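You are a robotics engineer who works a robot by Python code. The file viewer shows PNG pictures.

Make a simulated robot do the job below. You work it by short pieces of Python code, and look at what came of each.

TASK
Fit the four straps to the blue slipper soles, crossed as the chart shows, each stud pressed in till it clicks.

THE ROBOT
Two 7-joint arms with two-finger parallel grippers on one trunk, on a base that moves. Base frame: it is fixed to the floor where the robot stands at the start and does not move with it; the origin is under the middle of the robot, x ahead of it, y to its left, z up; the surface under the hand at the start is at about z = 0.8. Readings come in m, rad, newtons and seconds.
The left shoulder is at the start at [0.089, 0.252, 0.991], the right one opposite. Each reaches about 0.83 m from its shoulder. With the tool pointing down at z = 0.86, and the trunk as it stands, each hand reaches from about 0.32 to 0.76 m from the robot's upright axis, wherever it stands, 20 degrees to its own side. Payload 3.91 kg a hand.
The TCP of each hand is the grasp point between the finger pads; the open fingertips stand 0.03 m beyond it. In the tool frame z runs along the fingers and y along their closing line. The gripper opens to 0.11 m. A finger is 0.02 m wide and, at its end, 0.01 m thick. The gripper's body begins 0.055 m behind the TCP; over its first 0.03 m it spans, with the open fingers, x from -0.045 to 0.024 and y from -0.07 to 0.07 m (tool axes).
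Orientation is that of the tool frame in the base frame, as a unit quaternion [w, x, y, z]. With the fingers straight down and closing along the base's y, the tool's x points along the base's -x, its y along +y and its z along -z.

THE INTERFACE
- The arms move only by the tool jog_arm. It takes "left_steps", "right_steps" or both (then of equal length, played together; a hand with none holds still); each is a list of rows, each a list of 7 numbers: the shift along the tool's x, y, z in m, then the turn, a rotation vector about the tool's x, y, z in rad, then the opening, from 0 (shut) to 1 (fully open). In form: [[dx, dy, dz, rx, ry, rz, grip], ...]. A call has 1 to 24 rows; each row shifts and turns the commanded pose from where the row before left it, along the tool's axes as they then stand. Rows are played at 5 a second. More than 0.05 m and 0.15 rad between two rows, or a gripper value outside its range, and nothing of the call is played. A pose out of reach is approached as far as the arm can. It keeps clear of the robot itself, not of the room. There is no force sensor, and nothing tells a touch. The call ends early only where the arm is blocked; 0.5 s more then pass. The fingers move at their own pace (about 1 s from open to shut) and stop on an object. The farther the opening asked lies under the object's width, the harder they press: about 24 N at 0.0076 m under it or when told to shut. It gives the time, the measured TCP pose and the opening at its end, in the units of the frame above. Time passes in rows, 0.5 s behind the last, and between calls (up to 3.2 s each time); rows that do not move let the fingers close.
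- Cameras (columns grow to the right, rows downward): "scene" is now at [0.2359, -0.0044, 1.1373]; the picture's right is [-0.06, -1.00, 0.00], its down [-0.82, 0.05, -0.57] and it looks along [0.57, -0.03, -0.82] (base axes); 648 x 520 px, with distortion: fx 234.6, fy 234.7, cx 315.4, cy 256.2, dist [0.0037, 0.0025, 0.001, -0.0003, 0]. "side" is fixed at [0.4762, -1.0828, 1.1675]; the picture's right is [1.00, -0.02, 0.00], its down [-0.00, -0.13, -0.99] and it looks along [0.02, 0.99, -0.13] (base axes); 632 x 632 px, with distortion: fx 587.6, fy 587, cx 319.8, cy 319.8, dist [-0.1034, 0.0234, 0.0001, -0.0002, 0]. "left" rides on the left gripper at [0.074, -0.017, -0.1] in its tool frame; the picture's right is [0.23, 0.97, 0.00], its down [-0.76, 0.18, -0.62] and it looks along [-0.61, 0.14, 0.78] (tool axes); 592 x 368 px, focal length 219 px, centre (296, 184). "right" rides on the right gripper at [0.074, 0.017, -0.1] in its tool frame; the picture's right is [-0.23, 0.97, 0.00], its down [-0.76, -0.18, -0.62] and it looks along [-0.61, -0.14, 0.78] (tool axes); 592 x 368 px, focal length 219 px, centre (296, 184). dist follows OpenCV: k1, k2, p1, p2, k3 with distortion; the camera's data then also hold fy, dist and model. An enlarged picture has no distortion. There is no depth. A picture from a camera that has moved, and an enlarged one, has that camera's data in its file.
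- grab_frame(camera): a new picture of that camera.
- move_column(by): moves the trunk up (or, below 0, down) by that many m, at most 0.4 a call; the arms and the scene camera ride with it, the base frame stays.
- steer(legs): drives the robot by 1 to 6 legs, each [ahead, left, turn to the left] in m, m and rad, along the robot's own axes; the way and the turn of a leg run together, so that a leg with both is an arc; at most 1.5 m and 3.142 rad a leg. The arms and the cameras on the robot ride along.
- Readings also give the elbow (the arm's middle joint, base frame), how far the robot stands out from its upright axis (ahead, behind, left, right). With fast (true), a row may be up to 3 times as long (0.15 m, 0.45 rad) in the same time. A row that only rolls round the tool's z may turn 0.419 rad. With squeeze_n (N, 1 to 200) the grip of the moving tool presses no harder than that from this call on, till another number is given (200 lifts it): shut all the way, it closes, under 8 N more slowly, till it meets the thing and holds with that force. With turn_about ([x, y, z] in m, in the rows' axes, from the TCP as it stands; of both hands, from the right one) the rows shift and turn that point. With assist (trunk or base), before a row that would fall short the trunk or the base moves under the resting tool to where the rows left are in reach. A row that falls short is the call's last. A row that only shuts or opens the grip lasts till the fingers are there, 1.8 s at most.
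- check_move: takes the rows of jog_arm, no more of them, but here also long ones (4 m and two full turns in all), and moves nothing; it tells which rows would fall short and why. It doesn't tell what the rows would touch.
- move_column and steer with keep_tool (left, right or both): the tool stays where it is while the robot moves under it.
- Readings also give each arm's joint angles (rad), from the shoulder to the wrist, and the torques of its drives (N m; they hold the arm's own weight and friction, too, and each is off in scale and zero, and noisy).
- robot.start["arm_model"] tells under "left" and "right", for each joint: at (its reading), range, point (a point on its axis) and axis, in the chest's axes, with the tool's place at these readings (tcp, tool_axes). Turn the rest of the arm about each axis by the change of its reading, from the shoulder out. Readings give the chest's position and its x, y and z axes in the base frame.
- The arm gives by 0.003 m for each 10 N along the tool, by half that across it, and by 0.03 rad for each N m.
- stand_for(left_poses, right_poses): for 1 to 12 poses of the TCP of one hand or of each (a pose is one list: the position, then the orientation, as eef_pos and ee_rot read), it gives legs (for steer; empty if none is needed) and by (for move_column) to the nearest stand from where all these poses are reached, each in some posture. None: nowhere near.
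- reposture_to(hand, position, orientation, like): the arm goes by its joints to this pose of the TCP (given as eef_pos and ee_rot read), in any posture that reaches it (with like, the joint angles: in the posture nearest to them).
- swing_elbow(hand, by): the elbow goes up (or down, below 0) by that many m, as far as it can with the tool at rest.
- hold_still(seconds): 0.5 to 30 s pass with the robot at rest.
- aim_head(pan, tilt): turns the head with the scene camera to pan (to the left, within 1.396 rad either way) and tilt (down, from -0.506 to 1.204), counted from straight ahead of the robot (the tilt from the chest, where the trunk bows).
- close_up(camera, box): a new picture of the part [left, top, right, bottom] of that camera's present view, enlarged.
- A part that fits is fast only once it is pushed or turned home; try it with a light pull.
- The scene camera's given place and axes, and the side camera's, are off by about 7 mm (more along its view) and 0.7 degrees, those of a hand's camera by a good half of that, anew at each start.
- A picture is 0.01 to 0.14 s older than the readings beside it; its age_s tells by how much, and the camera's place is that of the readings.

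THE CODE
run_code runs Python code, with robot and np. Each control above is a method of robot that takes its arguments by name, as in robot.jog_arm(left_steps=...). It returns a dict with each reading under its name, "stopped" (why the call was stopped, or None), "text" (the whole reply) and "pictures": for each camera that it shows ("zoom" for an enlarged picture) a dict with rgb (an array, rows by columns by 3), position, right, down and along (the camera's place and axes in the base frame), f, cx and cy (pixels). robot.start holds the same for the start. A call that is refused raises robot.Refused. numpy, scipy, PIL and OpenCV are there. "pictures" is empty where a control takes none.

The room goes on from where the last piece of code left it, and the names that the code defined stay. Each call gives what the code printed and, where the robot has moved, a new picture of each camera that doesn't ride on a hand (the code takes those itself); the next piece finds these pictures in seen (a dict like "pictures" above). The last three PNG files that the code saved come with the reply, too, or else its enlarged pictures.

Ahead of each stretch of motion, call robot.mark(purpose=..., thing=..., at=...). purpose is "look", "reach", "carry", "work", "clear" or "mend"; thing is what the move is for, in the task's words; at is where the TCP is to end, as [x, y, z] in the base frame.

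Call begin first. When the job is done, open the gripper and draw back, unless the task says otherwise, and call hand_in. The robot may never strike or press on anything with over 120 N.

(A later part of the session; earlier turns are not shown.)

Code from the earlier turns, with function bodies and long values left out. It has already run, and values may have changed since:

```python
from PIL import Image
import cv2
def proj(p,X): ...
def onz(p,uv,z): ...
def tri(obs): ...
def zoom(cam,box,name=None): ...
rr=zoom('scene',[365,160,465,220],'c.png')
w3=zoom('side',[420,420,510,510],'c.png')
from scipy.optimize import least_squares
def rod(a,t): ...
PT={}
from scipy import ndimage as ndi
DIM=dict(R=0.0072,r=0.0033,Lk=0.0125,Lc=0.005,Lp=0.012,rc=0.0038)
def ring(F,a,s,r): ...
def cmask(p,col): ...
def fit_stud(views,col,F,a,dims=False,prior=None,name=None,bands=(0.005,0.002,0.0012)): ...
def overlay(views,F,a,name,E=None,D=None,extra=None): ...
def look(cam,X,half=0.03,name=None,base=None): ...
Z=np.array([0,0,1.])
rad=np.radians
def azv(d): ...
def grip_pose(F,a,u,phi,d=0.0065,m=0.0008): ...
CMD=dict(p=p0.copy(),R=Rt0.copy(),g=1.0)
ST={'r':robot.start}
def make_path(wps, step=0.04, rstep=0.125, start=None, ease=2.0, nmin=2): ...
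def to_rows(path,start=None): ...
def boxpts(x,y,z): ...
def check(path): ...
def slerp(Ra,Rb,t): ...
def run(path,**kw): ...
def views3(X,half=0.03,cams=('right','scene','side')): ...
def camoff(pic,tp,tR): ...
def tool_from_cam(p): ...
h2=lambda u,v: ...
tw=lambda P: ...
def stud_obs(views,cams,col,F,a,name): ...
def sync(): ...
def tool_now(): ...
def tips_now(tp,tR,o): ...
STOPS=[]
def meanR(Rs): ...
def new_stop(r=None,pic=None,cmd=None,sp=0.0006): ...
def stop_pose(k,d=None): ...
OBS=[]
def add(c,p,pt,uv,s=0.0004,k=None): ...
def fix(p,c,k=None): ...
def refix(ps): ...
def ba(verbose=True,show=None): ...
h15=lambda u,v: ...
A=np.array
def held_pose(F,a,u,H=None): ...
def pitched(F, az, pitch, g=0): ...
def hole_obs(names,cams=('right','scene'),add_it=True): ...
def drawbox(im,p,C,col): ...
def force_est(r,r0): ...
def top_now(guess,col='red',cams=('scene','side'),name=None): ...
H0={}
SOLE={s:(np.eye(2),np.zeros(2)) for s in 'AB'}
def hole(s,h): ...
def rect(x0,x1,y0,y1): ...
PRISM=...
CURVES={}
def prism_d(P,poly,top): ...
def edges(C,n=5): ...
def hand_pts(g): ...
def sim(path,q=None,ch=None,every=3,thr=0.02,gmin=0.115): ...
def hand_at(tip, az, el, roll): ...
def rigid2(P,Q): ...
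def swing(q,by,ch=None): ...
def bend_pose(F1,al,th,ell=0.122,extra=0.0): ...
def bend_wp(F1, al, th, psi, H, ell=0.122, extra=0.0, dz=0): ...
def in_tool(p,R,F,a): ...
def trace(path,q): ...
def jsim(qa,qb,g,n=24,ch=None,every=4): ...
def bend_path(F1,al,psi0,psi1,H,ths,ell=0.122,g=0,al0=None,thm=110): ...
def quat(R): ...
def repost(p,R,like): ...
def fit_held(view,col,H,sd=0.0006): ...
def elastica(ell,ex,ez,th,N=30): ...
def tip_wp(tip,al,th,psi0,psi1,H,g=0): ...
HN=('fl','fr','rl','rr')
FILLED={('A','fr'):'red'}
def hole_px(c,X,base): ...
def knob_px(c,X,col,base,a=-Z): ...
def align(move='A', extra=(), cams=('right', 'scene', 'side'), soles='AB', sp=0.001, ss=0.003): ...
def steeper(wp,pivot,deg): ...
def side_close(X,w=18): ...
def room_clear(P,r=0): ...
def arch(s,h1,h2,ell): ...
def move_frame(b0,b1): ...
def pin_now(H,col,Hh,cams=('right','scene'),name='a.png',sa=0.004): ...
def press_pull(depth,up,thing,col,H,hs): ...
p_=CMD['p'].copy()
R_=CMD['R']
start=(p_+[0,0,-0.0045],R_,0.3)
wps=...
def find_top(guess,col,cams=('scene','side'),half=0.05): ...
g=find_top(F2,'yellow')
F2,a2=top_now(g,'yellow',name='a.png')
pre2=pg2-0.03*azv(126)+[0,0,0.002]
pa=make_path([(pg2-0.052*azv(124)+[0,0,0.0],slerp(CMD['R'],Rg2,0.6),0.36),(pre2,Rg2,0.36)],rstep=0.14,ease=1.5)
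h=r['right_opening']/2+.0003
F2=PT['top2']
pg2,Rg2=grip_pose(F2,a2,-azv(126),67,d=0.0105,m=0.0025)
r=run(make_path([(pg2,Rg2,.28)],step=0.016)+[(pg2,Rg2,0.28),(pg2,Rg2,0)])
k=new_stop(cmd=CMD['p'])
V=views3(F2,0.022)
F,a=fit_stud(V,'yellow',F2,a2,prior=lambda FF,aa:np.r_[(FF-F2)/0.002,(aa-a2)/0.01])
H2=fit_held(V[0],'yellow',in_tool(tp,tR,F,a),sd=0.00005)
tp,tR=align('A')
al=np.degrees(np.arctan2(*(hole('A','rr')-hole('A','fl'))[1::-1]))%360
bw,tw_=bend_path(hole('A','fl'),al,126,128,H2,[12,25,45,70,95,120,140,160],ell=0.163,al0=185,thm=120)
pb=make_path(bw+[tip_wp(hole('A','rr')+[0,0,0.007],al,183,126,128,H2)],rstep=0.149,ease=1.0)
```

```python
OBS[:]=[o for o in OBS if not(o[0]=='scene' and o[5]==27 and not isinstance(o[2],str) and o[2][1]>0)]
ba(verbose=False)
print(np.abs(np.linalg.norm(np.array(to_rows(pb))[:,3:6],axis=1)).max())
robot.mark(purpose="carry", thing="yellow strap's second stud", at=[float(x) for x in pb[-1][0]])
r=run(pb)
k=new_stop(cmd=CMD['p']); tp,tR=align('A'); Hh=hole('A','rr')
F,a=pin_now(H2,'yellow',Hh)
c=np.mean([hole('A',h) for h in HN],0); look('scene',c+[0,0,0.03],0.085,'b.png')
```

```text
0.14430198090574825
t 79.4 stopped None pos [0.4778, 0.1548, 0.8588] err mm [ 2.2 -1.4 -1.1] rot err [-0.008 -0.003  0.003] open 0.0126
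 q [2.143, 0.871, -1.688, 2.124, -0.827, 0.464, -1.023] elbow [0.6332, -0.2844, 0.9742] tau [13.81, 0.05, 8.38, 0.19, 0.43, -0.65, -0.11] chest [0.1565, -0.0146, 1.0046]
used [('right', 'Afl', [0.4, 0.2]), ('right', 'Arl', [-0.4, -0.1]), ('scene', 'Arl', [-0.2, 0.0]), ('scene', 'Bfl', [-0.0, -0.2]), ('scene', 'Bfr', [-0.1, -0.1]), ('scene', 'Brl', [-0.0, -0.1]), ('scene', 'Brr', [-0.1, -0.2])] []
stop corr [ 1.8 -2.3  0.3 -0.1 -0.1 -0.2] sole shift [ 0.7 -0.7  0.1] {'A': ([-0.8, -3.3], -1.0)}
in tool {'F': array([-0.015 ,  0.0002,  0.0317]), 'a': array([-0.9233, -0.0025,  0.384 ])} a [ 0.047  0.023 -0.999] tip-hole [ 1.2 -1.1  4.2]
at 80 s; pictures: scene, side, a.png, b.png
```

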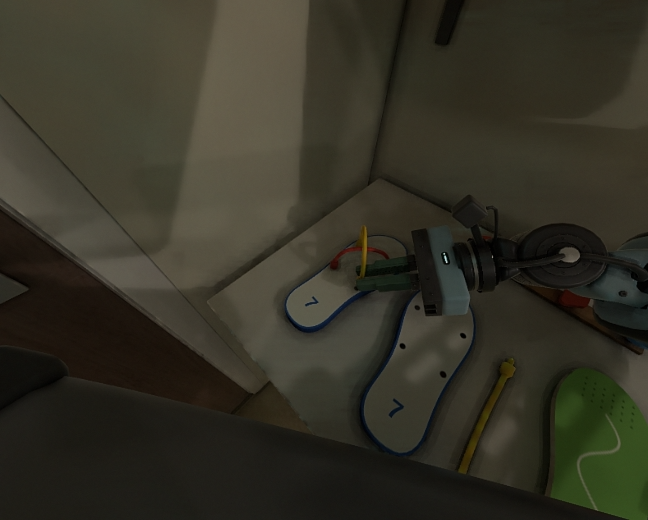

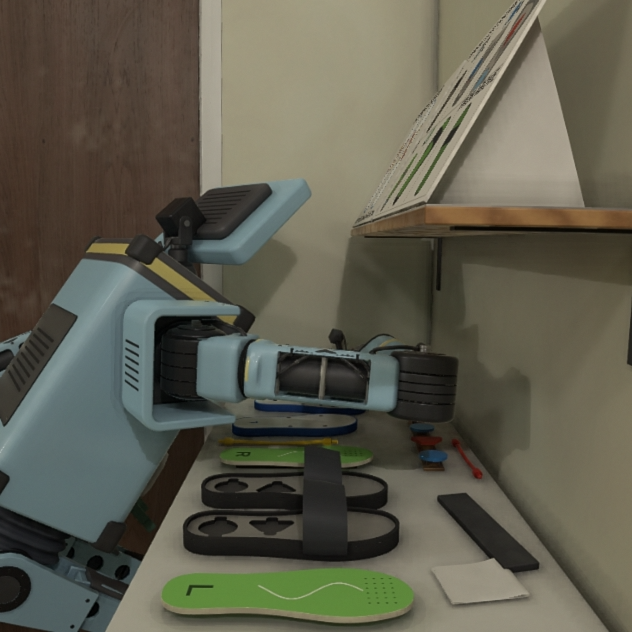

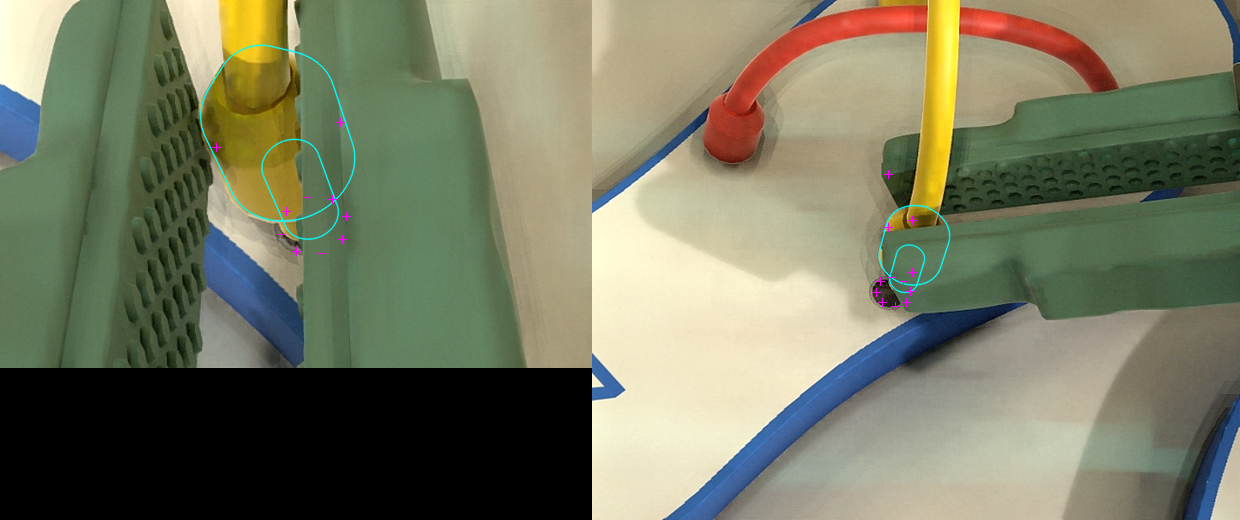

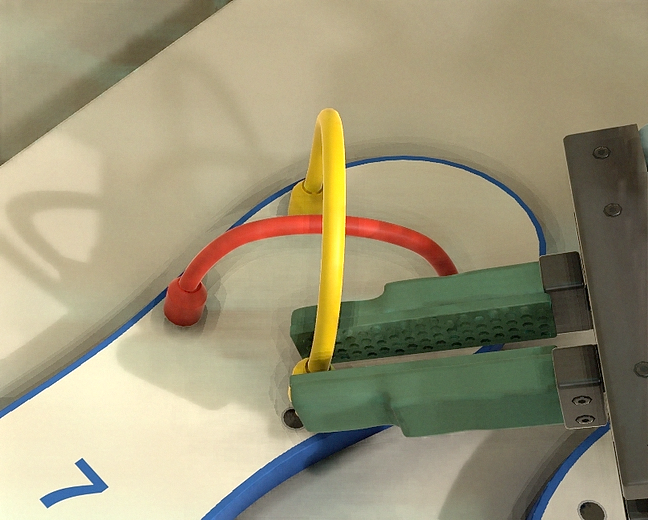

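```python
KOFF={}
def set_koff(s,h1,h2,d):
    u=(H0[s][h2]-H0[s][h1])*[1,1,0]; u/=np.linalg.norm(u); KOFF[(s,h1)]=u*d; KOFF[(s,h2)]=-u*d
set_koff('A','fr','rl',0.00105)
def align(move='A',extra=(),cams=('right','scene','side'),soles='AB',sp=0.001,ss=0.002,more=()):
    k=len(STOPS)-1; L=list(more)
    for c in cams:
        base=robot.grab_frame(camera=c)['pictures'][c]
        for s in soles:
            for h in HN:
                X=hole(s,h)+KOFF.get((s,h),0); o=knob_px(c,X,FILLED[(s,h)],base) if (s,h) in FILLED else (hole_px(c,X,base) if c!='side' else None)
                if o: L.append((c,o[0],s,h,o[1]))
    cen={s:np.mean([hole(s,h) for h in HN],0) for s in 'AB'}; d0=STOPS[k]['d'].copy()
    def hp(x,s,h):
        X=hole(s,h)
        if s in move: i=6+3*move.index(s); X=cen[s]+rod(Z,x[i+2]/0.05)@(X-cen[s])+[x[i],x[i+1],0]
        return X
    def res(x,split=False):
        STOPS[k]['d']=x[:6]; out=[]; tp,tR=stop_pose(k)
        for c,p,s,h,uv in L:
            q=fix(p,c,k); X=hp(x,s,h)+KOFF.get((s,h),0); out.append((proj(q,X)[0]-uv)*((X-q['position'])@q['along'])/q['f']/(0.0003 if (s,h) not in FILLED else 0.0006))
        for p,P,uv in extra:
            q=fix(p,p['cam'],k); X=tp+tR@P; out.append((proj(q,X)[0]-uv)*((X-q['position'])@q['along'])/q['f']/0.0005)
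        if split: return out
        return np.concatenate(out+[x[:3]/sp,x[3:6]/0.0015,x[6:]/ss])
    sol=least_squares(res,np.r_[d0,np.zeros(3*len(move))],x_scale=0.001,loss='soft_l1',f_scale=2); x=sol.x; rs=res(x,True)
    print('used (sigmas)',[(c,s+h,np.round(r_,1).tolist()) for (c,p,s,h,uv),r_ in zip(L,rs)],[np.round(r_,1).tolist() for r_ in rs[len(L):]])
    new={s:np.array([hp(x,s,h)[:2] for h in HN]) for s in move}
    for s in move: SOLE[s]=rigid2(np.array([H0[s][h][:2] for h in HN]),new[s])
    print('stop corr',np.round(x[:6]*1000,1),'sole shift',np.round(x[6:]*1000,1),{s:(np.round((np.mean([hole(s,h)-H0[s][h] for h in HN],0))[:2]*1000,1).tolist(),round(float(np.degrees(np.arctan2(SOLE[s][0][1,0],SOLE[s][0][0,0]))),1)) for s in move})
    return stop_pose(k)
sb=fix(robot.grab_frame(camera='scene')['pictures']['scene'],'scene'); u=proj(sb,Hh+[0,0,0.008])[0]
sc_=fix(zoom('scene',np.r_[u-[25,20],u+[25,20]]),'scene')
tp,tR=align('A'); Hh=hole('A','rr')
overlay([sc_],tp+tR@H2['F'],tR@H2['a'],'a.png',extra=list(ring(Hh,Z,0,0.0039)[::6])+tips_now(tp,tR,r['right_opening']))
Image.fromarray(cv2.resize(np.array(Image.open('a.png')),None,fx=2,fy=2,interpolation=cv2.INTER_CUBIC)).save('a.png')
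print('tip-hole',np.round((tp+tR@(H2['F']+H2['a']*DIM['Lp'])-Hh)*1000,1))
```

```text
used (sigmas) [('right', 'Afl', [0.7, 0.3]), ('right', 'Arl', [-0.4, 0.5]), ('scene', 'Arl', [-0.6, 0.0]), ('scene', 'Bfl', [-0.1, -0.7]), ('scene', 'Bfr', [-0.3, -0.4]), ('scene', 'Brl', [-0.1, -0.5]), ('scene', 'Brr', [-0.3, -0.7])] []
stop corr [ 1.  -1.  -0.5 -0.2 -0.1 -0.1] sole shift [-1.   0.8 -0.3] {'A': ([-1.8, -2.6], -1.3)}
tip-hole [ 2.5 -2.3  5.8]
at 80 s; pictures: a.png
```

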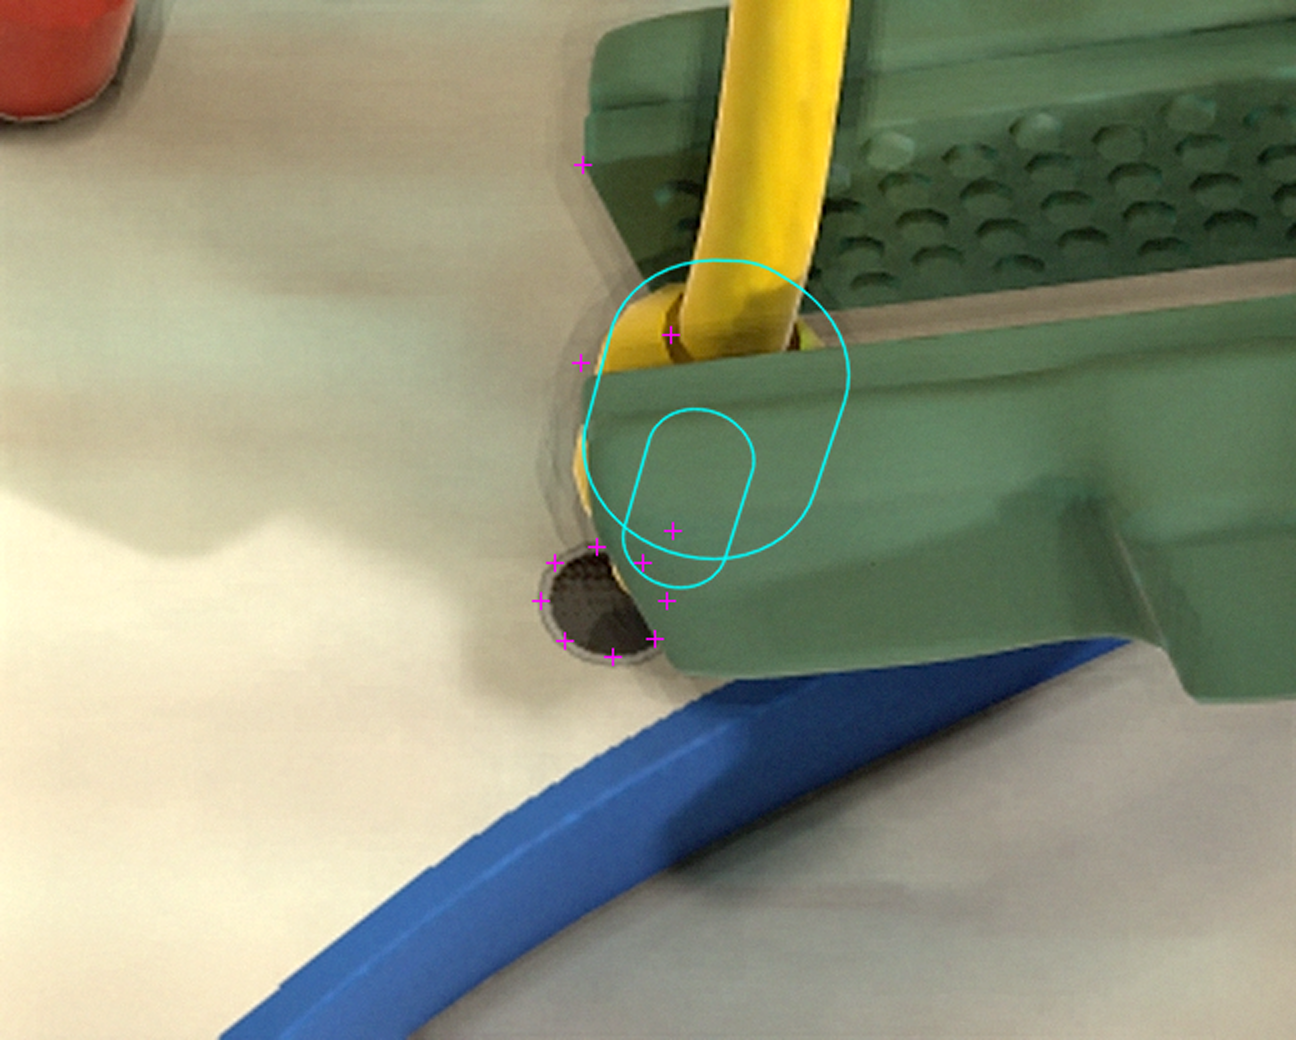

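```python
r_free=ST['r']
tipm=tp+tR@(H2['F']+H2['a']*DIM['Lp']); bias=(tipm-Hh)-np.array([0.0017,-0.0017,0.005])
CMD['p'],CMD['R']=tp-bias,tR
seq=[(0.004,182.5,0.5),(0.002,182,1),(-0.001,181,1.5),(-0.0035,180.5,1.5),(-0.006,180,1.5)]
path=[steeper(tip_wp(Hh+[0,0,dz],al,th,126,128,H2),Hh+[0,0,dz],st) for dz,th,st in seq]
sim(path+[steeper(tip_wp(Hh+[0,0,-0.0118],al,180,126,128,H2),Hh+[0,0,-0.0118],0.5)],every=0)
robot.mark(purpose="work", thing="yellow strap's second stud", at=[float(x) for x in path[-1][0]])
r=run(path); print('F',force_est(r,r_free))
k=new_stop(cmd=CMD['p']); tp,tR=stop_pose(k)
print('tip-hole',np.round((tp+tR@(H2['F']+H2['a']*DIM['Lp'])-Hh)*1000,1))
overlay([look('right',tp+tR@H2['F'],0.016),fix(zoom('scene',np.r_[u-[25,20],u+[25,20]]),'scene')],tp+tR@H2['F'],tR@H2['a'],'a.png',extra=list(ring(Hh,Z,0,0.0039)[::6]))
```

```text
{('finger', 'soleA'): (0.002, 5), ('finger', 'redA'): (0.015, 4), ('body', 'soleB'): (0.005, 5), ('wrist', 'soleB'): (0.028, 5)}
t 80.9 stopped None pos [0.4771, 0.1602, 0.8505] err mm [0.9 2.  3. ] rot err [ 0.009 -0.006  0.   ] open 0.0125
 q [2.14, 0.846, -1.703, 2.103, -0.827, 0.469, -0.995] elbow [0.6373, -0.2773, 0.9713] tau [12.44, -0.77, 6.67, 0.6, 0.08, -0.26, -0.2] chest [0.1565, -0.0149, 1.0047]
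F [ 1.54935518 -1.73627584  4.36241717]
tip-hole [ 0.4  1.4 -4.1]
at 81 s; pictures: scene, side, a.png
```

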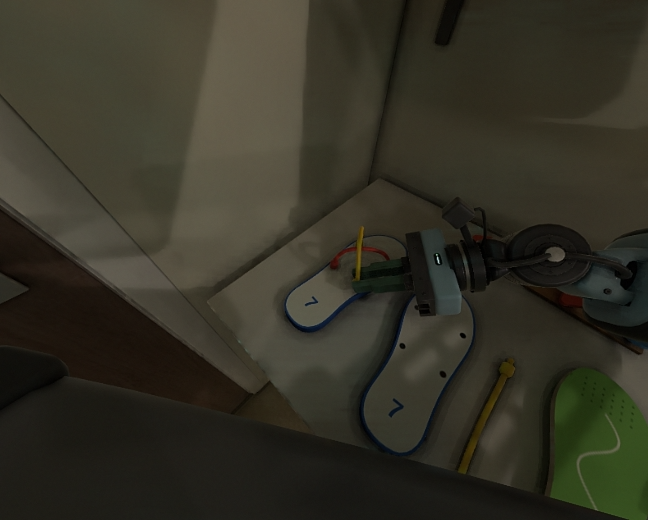

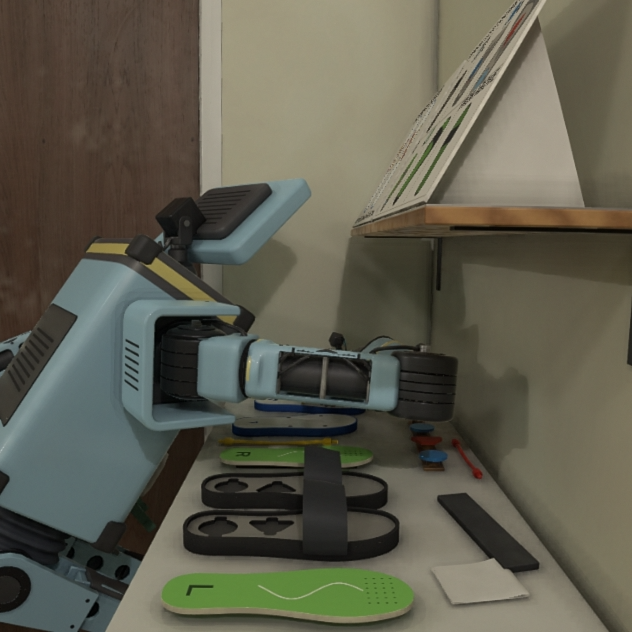

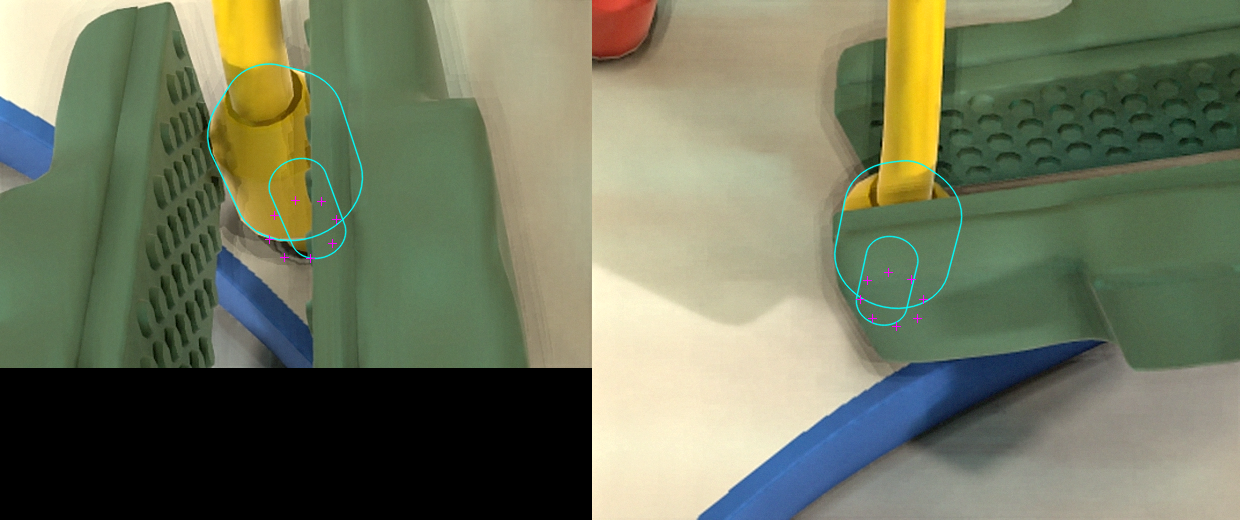

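```python
press_pull(0.0125,0.0055,"yellow strap's second stud",'yellow',H2,('A','rr'))
```

```text
t 82.3 stopped None pos [0.4766, 0.1591, 0.8426] err mm [0.4 0.9 7.6] rot err [ 0.022  0.001 -0.001] open 0.0125
 q [2.103, 0.852, -1.693, 2.1, -0.827, 0.459, -1.026] elbow [0.6341, -0.2806, 0.9608] tau [8.34, -0.45, 1.66, 0.28, -0.56, 1.21, -0.17] chest [0.1561, -0.0151, 1.0047]
F [ 2.4 -0.1 15. ]
F-hole [-0.   1.5  1.1]
overtravel 0.007411418922062429
t 83.2 stopped None pos [0.4747, 0.158, 0.8484] err mm [-1.5 -0.2  0.5] rot err [ 0.001 -0.002  0.001] open 0.0125
 q [2.157, 0.846, -1.724, 2.11, -0.813, 0.459, -1.002] elbow [0.6364, -0.2759, 0.9706] tau [15.38, -0.77, 8.88, 0.95, 0.54, -0.78, -0.2] chest [0.1574, -0.0136, 1.0015]
F [ 1.2 -0.3 -2.2]
at 83 s; pictures: scene, side, a.png
```

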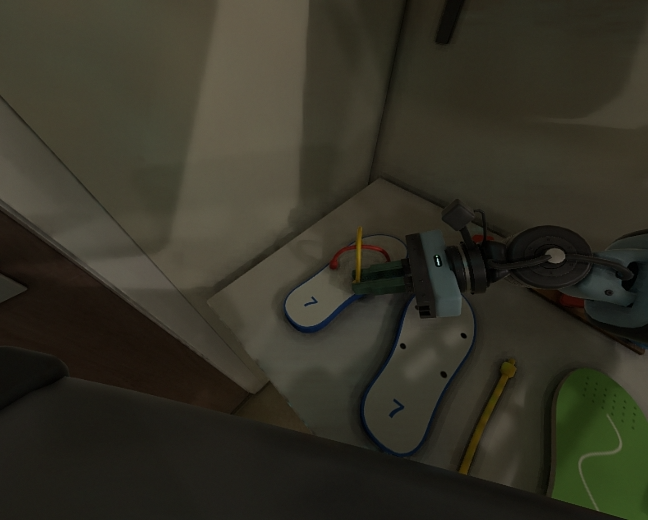

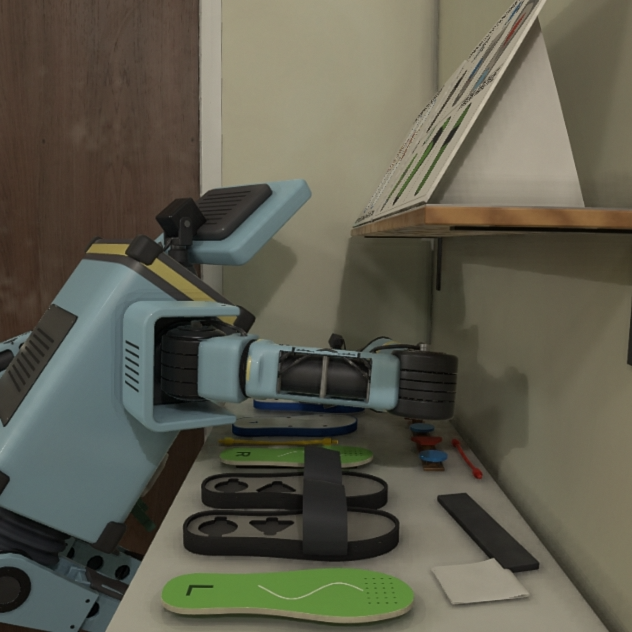

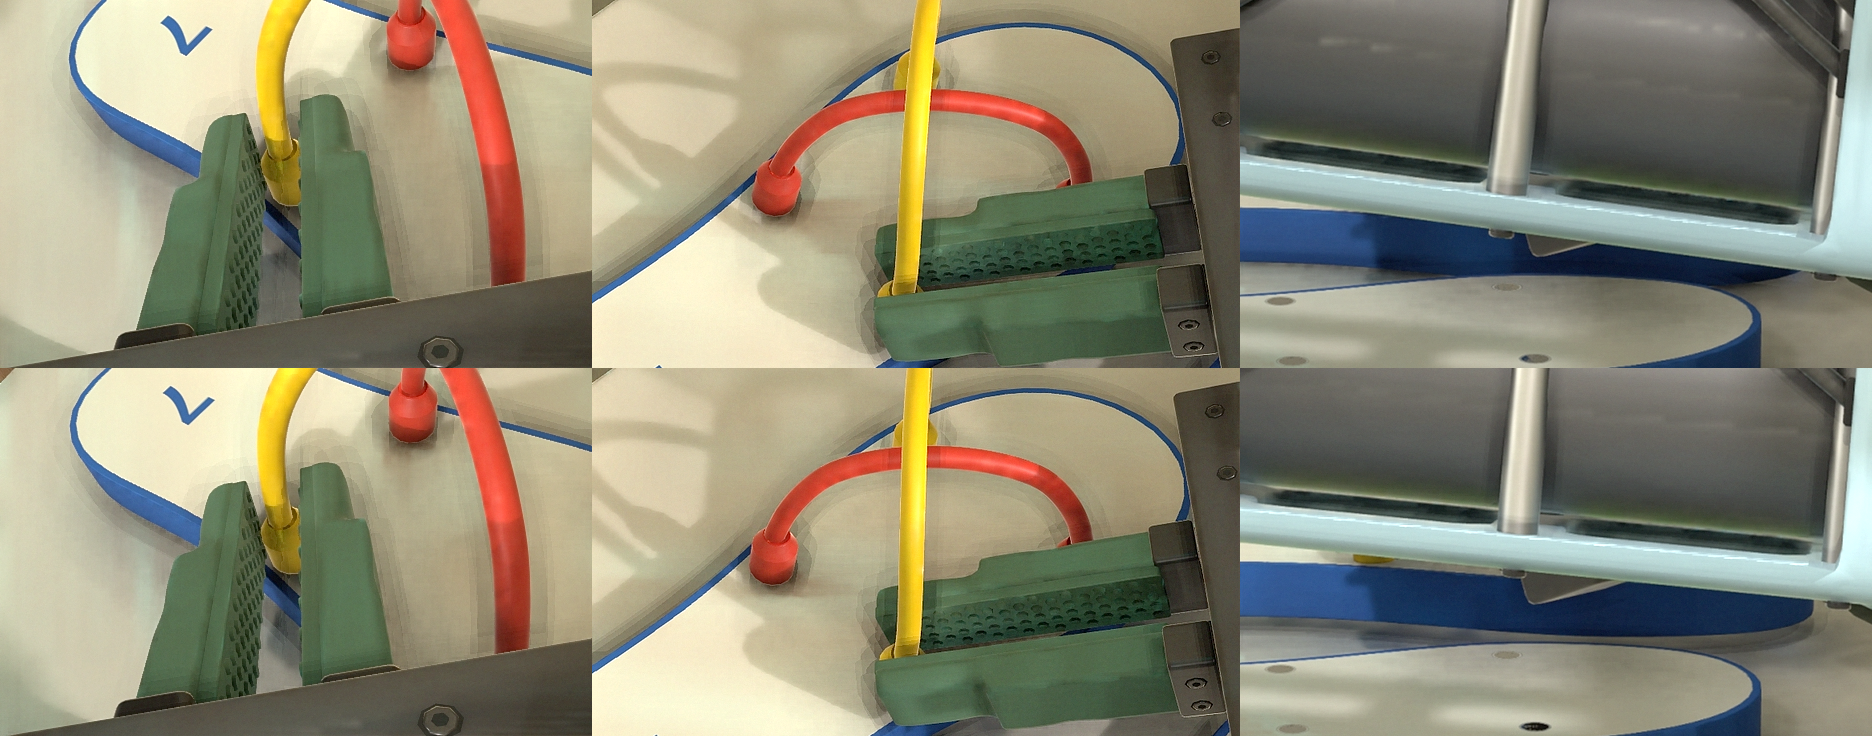

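```python
FILLED[('A','rr')]='yellow'
rrf,w3f=fix(rr,'scene'),fix(w3,'side')
F_R1,a_R1=fit_stud([rrf,w3f],'red',PT['R1_r']+[0,0.012,0],[0,-1,0],name='a.png'); print('right stud',F_R1,a_R1)
print('left stud',onz(rrf,(119,217),0.807))
cb,e=tri([(rrf,(447,326)),(w3f,(93,235))]); print('blue charm',cb,e)
print('rim',[np.round(onz(rrf,uv,cb[2]),4) for uv in [(382,325),(440,279),(511,335),(455,372)]])
print('red charm',[np.round(onz(rrf,uv,cb[2]),4) for uv in [(180,234),(263,276),(170,335)]])
print('rack base',[np.round(onz(rrf,uv,0.806),4) for uv in [(480,402),(481,380),(60,276),(0,330)]])
# wall foot and table edge near the stud, from the side camera
for uv in [(330,160),(520,400),(620,550)]: print(np.round(onz(w3f,uv,0.8),4))
```

```text
right stud [ 0.74570111 -0.20158613  0.8069154 ] [ 1.13600849e-04 -9.99923503e-01  1.23682801e-02]
left stud [ 0.74549413 -0.0468675   0.807     ]
blue charm [ 0.68300326 -0.1524124   0.82269396] [0.0006294199957682714, 0.0006294199957682336]
rim [array([ 0.6781, -0.131 ,  0.8227]), array([ 0.7078, -0.1527,  0.8227]), array([ 0.6814, -0.1726,  0.8227]), array([ 0.6582, -0.1522,  0.8227])]
red charm [array([ 0.7158, -0.0651,  0.8227]), array([ 0.6971, -0.093 ,  0.8227]), array([ 0.6584, -0.0617,  0.8227])]
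rack base [array([ 0.666 , -0.1676,  0.806 ]), array([ 0.6777, -0.1693,  0.806 ]), array([ 0.7063, -0.0269,  0.806 ]), array([ 0.6712, -0.0077,  0.806 ])]
[ 0.7742 -0.0334  0.8   ]
[ 0.7746 -0.1969  0.8   ]
[ 0.7707 -0.2764  0.8   ]
at 83 s; pictures: a.png
```

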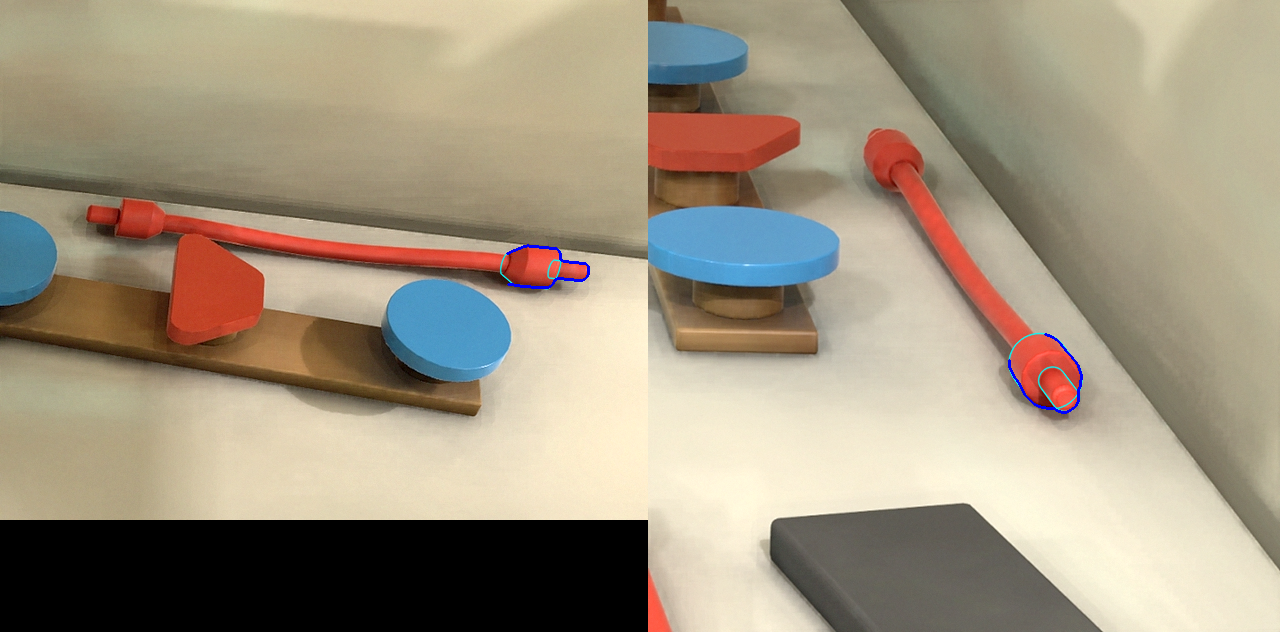

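```python
p_=CMD['p'].copy(); R_=CMD['R']
CURVES.clear(); CURVES['redA']=arch('A','fr','rl',0.122); CURVES['yelA']=arch('A','fl','rr',0.163)
PRISM['rack']=(np.array([[.657,-.174],[.709,-.174],[.718,-.06],[.73,.09],[.665,.09]]),0.824)
gam=rad(15); zt_=np.array([np.sin(gam),0,-np.cos(gam)]); xt_=np.array([0,1.,0]); RW=np.stack([xt_,np.cross(zt_,xt_),zt_],1)
Kc=np.array([F_R1[0],F_R1[1]+0.007,0.807]); pW=Kc+(0.0024-0.03)*zt_; preW=pW-0.035*zt_
start=(p_+[0,0,-0.0055],R_,0.3)
wps=[(p_-0.03*azv(128)+[0,0,0.012],R_,0.3),hand_at([0.545,0.08,0.885],122,36,0)+(0.28,),hand_at([0.66,-0.08,0.885],108,62,-3)+(0.24,),(preW-0.012*zt_+[-0.004,0.01,0],slerp(hand_at([0,0,0],108,62,-3)[1],RW,0.9),.21),(preW,RW,.21)]
pa=make_path(wps,start=start,rstep=0.135); print(len(pa)); qa=sim(pa+[(pW,RW,.2)]); check(pa+[(pW,RW,.2)])
```

```text
16
0 [0.481 0.152 0.847] [ 2.14  0.87 -1.71  2.11 -0.8   0.49 -1.02] el [ 0.63 -0.29  0.97] wr [0.59 0.02 0.93] 
3 [0.541 0.081 0.896] [ 2.33  1.11 -1.7   2.13 -0.79  0.74 -0.92] el [ 0.61 -0.36  1.01] wr [ 0.63 -0.05  1.  ] 
6 [ 0.608 -0.01   0.909] [ 2.51  1.3  -1.73  2.08 -0.92  1.08 -0.81] el [ 0.57 -0.42  1.02] wr [ 0.67 -0.13  1.05] 
9 [ 0.67  -0.102  0.911] [ 2.62  1.42 -1.74  2.   -1.13  1.41 -0.74] el [ 0.55 -0.45  1.02] wr [ 0.69 -0.18  1.08] 
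12 [ 0.706 -0.159  0.894] [ 2.65  1.47 -1.76  2.05 -1.45  1.55 -0.55] el [ 0.54 -0.46  1.01] wr [ 0.68 -0.19  1.08] 
15 [ 0.729 -0.195  0.867] [ 2.62  1.48 -1.81  2.07 -1.7   1.6  -0.42] el [ 0.53 -0.46  1.01] wr [ 0.68 -0.19  1.05] 
16 [ 0.739 -0.195  0.834] [ 2.56  1.48 -1.86  2.05 -1.75  1.51 -0.43] el [ 0.53 -0.46  1.  ] wr [ 0.69 -0.19  1.02] 
{('finger', 'back'): (0.012, 16), ('finger', 'table'): (-0.001, 16), ('finger', 'rack'): (0.011, 16), ('finger', 'soleA'): (0.008, 0), ('finger', 'redA'): (0.006, 0), ('finger', 'yelA'): (0.011, 0), ('body', 'back'): (0.004, 16), ('body', 'soleB'): (0.013, 0), ('wrist', 'back'): (0.028, 16), ('wrist', 'soleB'): (0.036, 0)}
every row is in reach
at 83 s; pictures: scene, side
```

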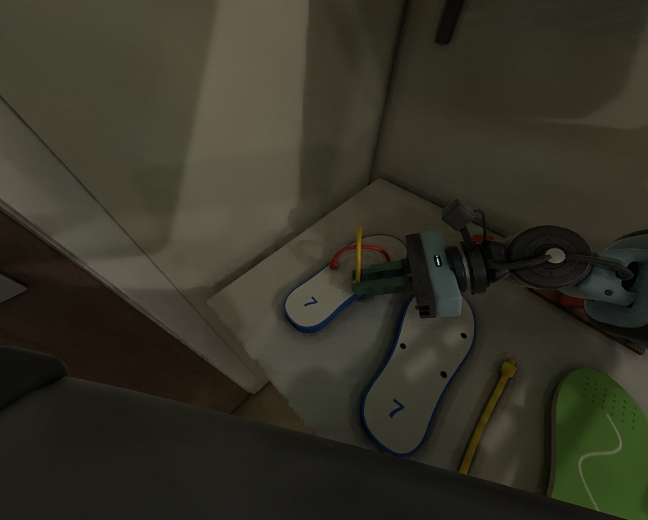

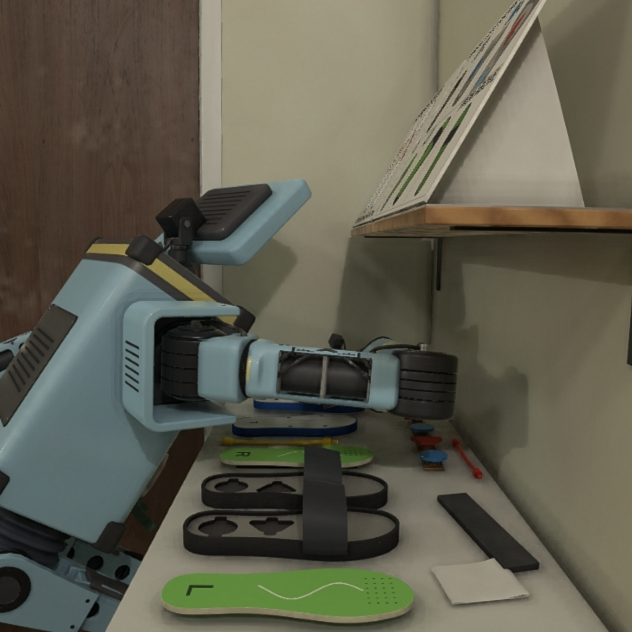

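```python
pa=[(p,R,min(g,0.25)) for p,R,g in pa]
robot.mark(purpose="reach", thing="red strap", at=[float(x) for x in preW])
r=run([(p_+[0,0,-0.0055],R_,0),(p_+[0,0,-0.0055],R_,0.25)]+pa)
k=new_stop(cmd=CMD['p']); tp,tR=stop_pose(k)
V=[look('right',F_R1+[0,0.005,0.008],0.03),look('side',F_R1+[0,0,0.04],0.075)]
overlay(V,F_R1,a_R1,'a.png',extra=tips_now(tp,tR,r['right_opening'])+list(tp+boxpts((-.024,),(-.052,.052),(-.055,))@tR.T)+[[0.78,F_R1[1]-0.017,z] for z in (0.8,0.83,0.86,0.89,0.92)])
c=np.mean([hole('A',h) for h in HN],0); look('scene',c+[0,0,0.03],0.085,'b.png'); look('side',c+[0,0,0.03],0.06,'c.png')
```

```text
t 87.5 stopped None pos [0.7279, -0.1956, 0.8663] err mm [-1.6 -1.  -1.2] rot err [ 0.001 -0.001  0.   ] open 0.0231
 q [2.41, 1.492, -1.606, 2.08, -1.712, 1.606, -0.422] elbow [0.5331, -0.4602, 1.0002] tau [9.03, -3.12, 8.21, -0.73, -0.27, -0.3, -0.08] chest [0.1565, -0.0145, 1.0039]
at 87 s; pictures: scene, side, a.png, b.png, c.png
```

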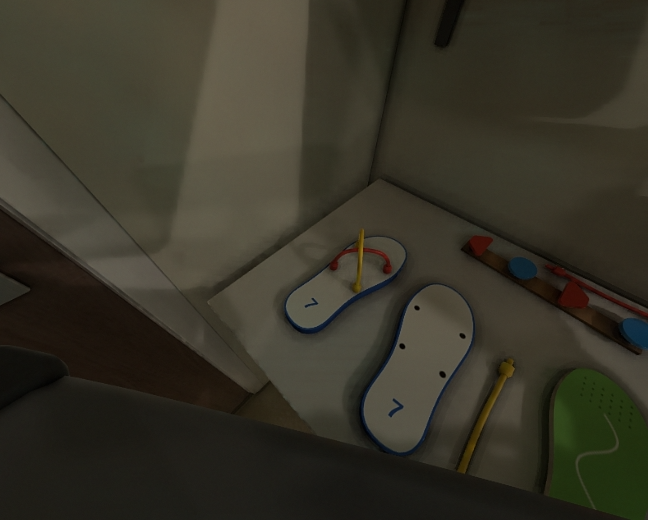

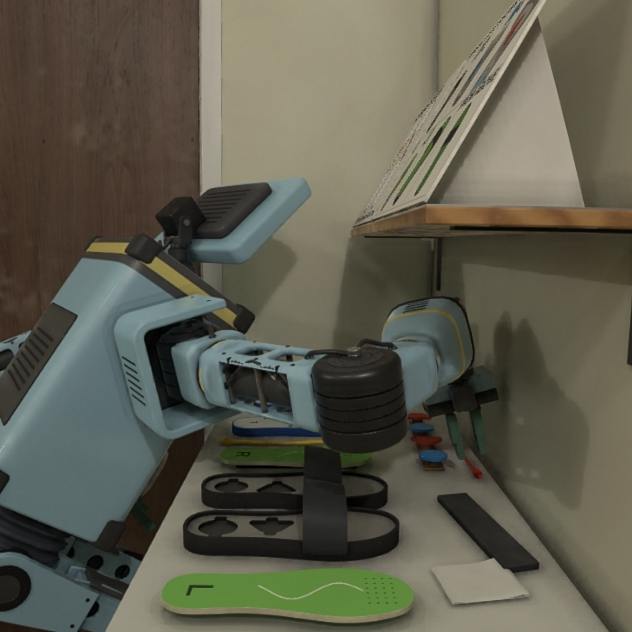

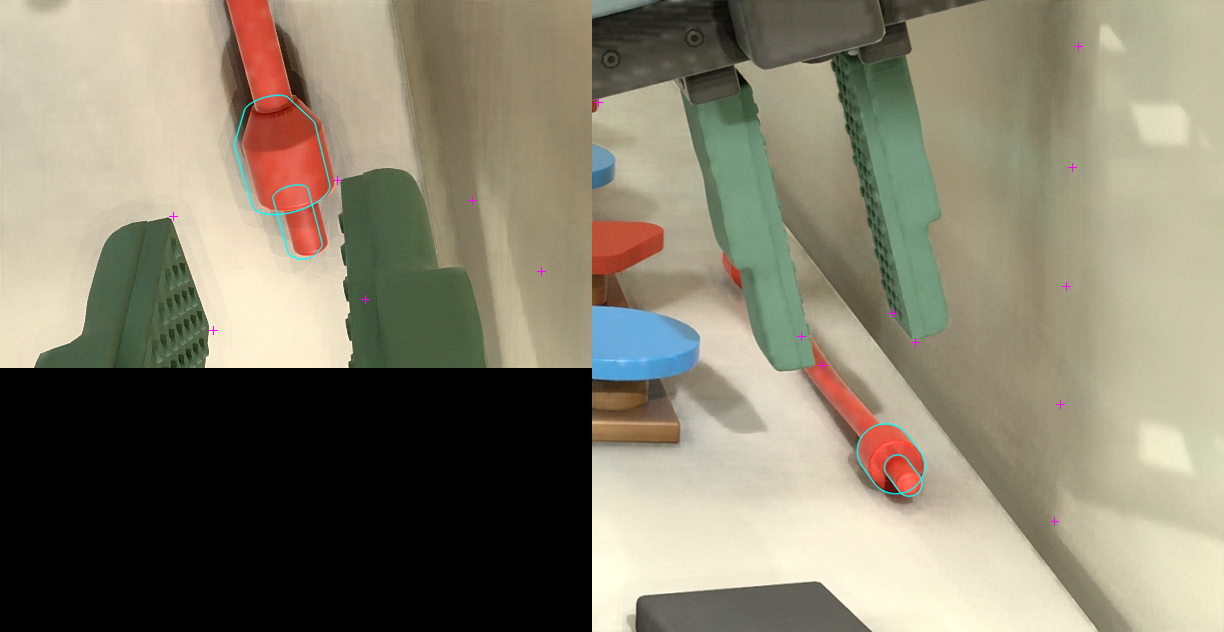

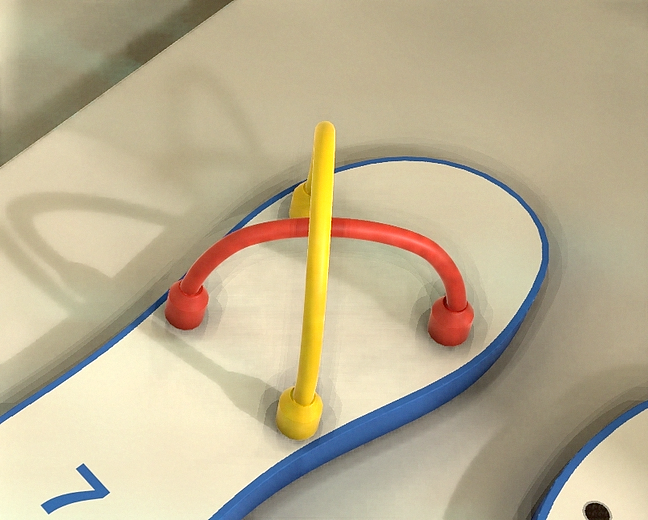

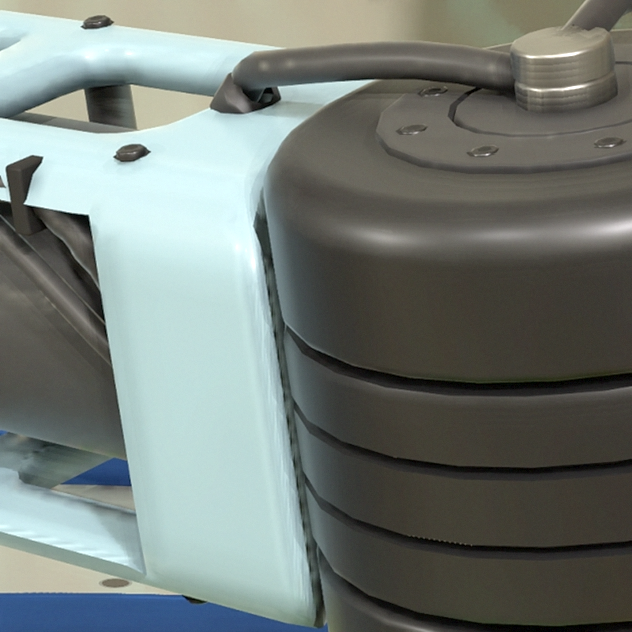

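```python
stud_obs(V,['right','side'],'red',F_R1,a_R1,'R1_F'); add('scene',rr,'R1_F',proj(rrf,F_R1)[0],.0003)
h=r['right_opening']/2+.0003
add('side',V[1]['raw'],A([-.01,-h,.03]),(816-592,367),.0005); add('side',V[1]['raw'],A([-.01,h,.03]),(914-592,341),.0005)
ba(show=('R1_F',)); CMD['p'],CMD['R']=stop_pose(k); F_R1=PT['R1_F']
Kc=np.array([F_R1[0],F_R1[1]+0.007,PT['zt']+0.007]); pW=Kc+(0.0024-0.03)*zt_
r_free=ST['r']
robot.mark(purpose="reach", thing="red strap", at=[float(x) for x in pW])
r=run(make_path([(pW,RW,0.185)],step=0.013)+[(pW,RW,0.185),(pW,RW,0.0)]); print('F',force_est(r,r_free))
k=new_stop(cmd=CMD['p']); tp,tR=stop_pose(k)
V=[look('right',F_R1+[0,0.005,0.003],0.02),side_close(F_R1+[0,0,0.005],22),side_close(F_R1+[0.01,0,0.05],60)]
overlay(V,F_R1,a_R1,'a.png',extra=tips_now(tp,tR,r['right_opening']))
```

```text
scene [-5.6  2.4 -6.5 -3.7  5.8 -1.3]
side [ 2.4 -2.8  8.1 -6.5 -0.6 -7.5]
right [ 3.6 -0.  -4.9 -4.3  2.2  6.3]
stop 19 [0.69   0.2975 0.8572] [ 0.1 -0.1 -0.3  0.   0.1 -0.1]
stop 27 [0.5734 0.1821 0.9895] [ 0.  -0.1  0.7  0.  -0.   0. ]
stop 33 [ 0.7279 -0.1954  0.8667] [-0.6 -0.1 -0.  -0.   0.1 -0. ]
R1_F [ 0.7462 -0.2016  0.8067]
zs 0.8175 zt 0.7997
rms 0.62 big [('side', 0, 'A_rl', [-0.0, 1.1]), ('right', 1, 'tool', [0.6, 0.9])]
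t 89.2 stopped None pos [0.7413, -0.1936, 0.8345] err mm [2.3 1.  1.1] rot err [ 0.003 -0.002  0.   ] open 0.0126
 q [2.34, 1.48, -1.639, 2.042, -1.765, 1.515, -0.433] elbow [0.538, -0.4591, 1.0006] tau [9.03, -2.79, 7.83, -0.28, -0.03, -0.16, -0.12] chest [0.1564, -0.0146, 1.0039]
F [ 1.41491091  0.26121921 -0.16368534]
at 89 s; pictures: scene, side, a.png
```

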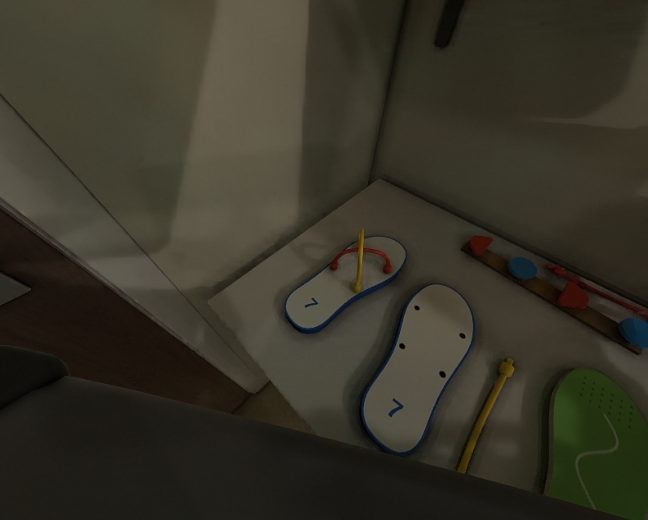

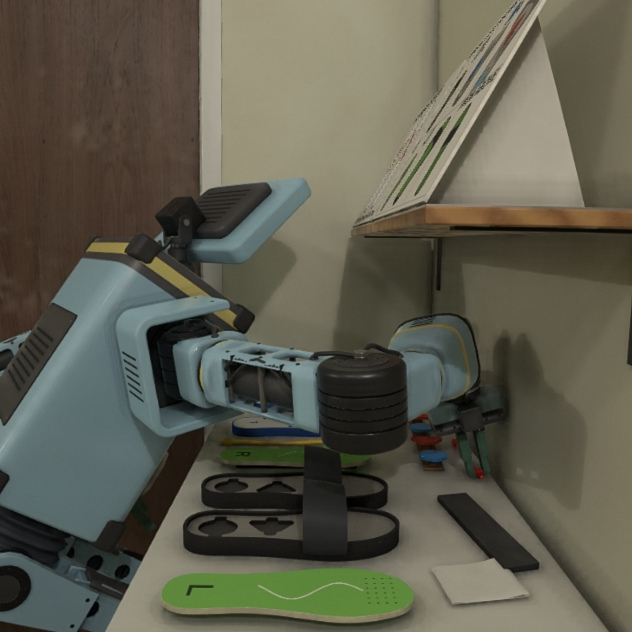

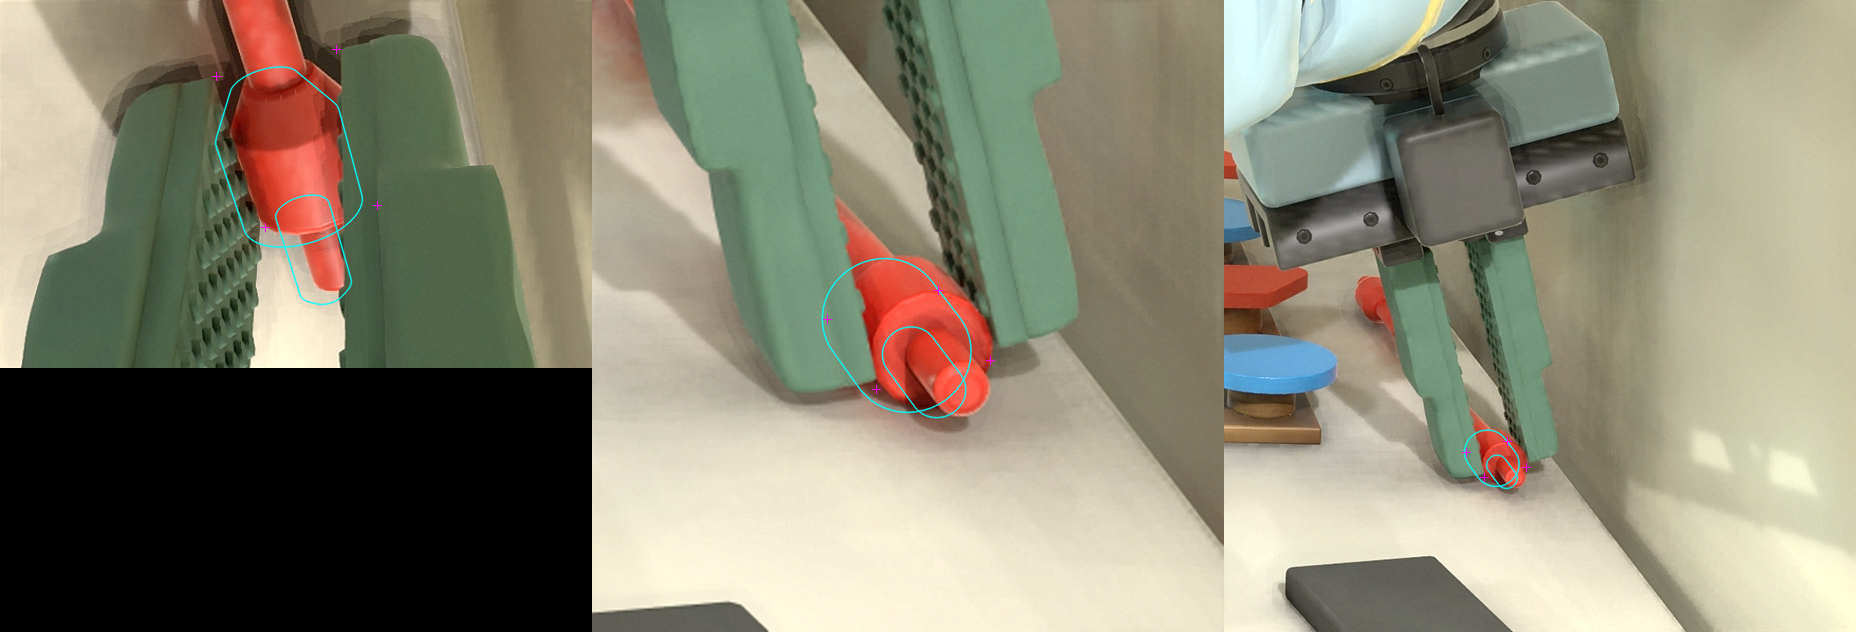

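```python
CMD['p'],CMD['R']=tp+[0.0005,0,0.001],tR
HELD=dict(F=np.array([-0.0068,0,0.029]),a=np.array([-1.,0,0]))
def rolled(F,pitch,roll):
    p,R,g=pitched(F,90,pitch); a=R@HELD['a']; Q=rod(a,rad(roll)); F=np.array(F); return F+Q@(p-F),Q@R,g
print(np.round(rolled([0.748,-0.2,0.807],0,15)[1]-RW,3))
wl=[rolled([0.742,-0.2,0.835],8,15),rolled([0.715,-0.19,0.862],15,11),rolled([0.645,-0.165,0.855],14,3),rolled([0.622,-0.15,0.822],5,0),rolled([0.622,-0.15,0.8075],0,0)]
pc=make_path(wl,step=0.025,rstep=0.1); print(len(pc)); sim(pc,every=3)
robot.mark(purpose="carry", thing="red strap", at=[float(x) for x in pc[-1][0]])
r=run(pc)
k=new_stop(cmd=CMD['p']); tp,tR=stop_pose(k); Fh,ah=tp+tR@HELD['F'],tR@HELD['a']
V=[look('right',Fh,0.02),side_close(Fh+[0,0,0.003],22),side_close(Fh+[0.0,0.05,0.02],60)]
overlay(V,Fh,ah,'a.png',extra=tips_now(tp,tR,r['right_opening']))
```

```text
[[ 0.  0.  0.]
 [ 0. -0. -0.]
 [ 0.  0.  0.]]
11
0 [ 0.741 -0.195  0.84 ] [ 2.35  1.49 -1.63  2.05 -1.75  1.51 -0.44] el [ 0.53 -0.46  1.  ] wr [ 0.69 -0.2   1.02] 
3 [ 0.712 -0.191  0.891] [ 2.43  1.6  -1.54  2.08 -1.5   1.48 -0.48] el [ 0.51 -0.49  1.  ] wr [ 0.67 -0.24  1.07] 
6 [ 0.646 -0.167  0.885] [ 2.44  1.59 -1.54  2.23 -1.38  1.53 -0.33] el [ 0.51 -0.49  1.  ] wr [ 0.63 -0.21  1.07] 
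9 [ 0.622 -0.143  0.84 ] [ 2.37  1.42 -1.61  2.27 -1.47  1.62 -0.14] el [ 0.55 -0.45  1.  ] wr [ 0.62 -0.15  1.03] 
10 [ 0.622 -0.143  0.837] [ 2.36  1.4  -1.62  2.27 -1.48  1.64 -0.13] el [ 0.55 -0.44  1.  ] wr [ 0.62 -0.14  1.03] 
{('finger', 'back'): (0.015, 0), ('finger', 'table'): (0.006, 0), ('finger', 'insole'): (0.016, 10), ('finger', 'rack'): (0.018, 10), ('body', 'back'): (0.003, 0), ('wrist', 'back'): (0.027, 0)}
t 91.7 stopped None pos [0.6206, -0.1409, 0.8362] err mm [-1.4  2.3 -0.3] rot err [ 0.001  0.004 -0.   ] open 0.0127
 q [2.384, 1.401, -1.649, 2.272, -1.478, 1.627, -0.124] elbow [0.555, -0.4404, 1.006] tau [8.67, -2.34, 7.44, -0.56, 0.08, 0.0, -0.15] chest [0.1564, -0.0145, 1.0038]
at 92 s; pictures: scene, side, a.png
```

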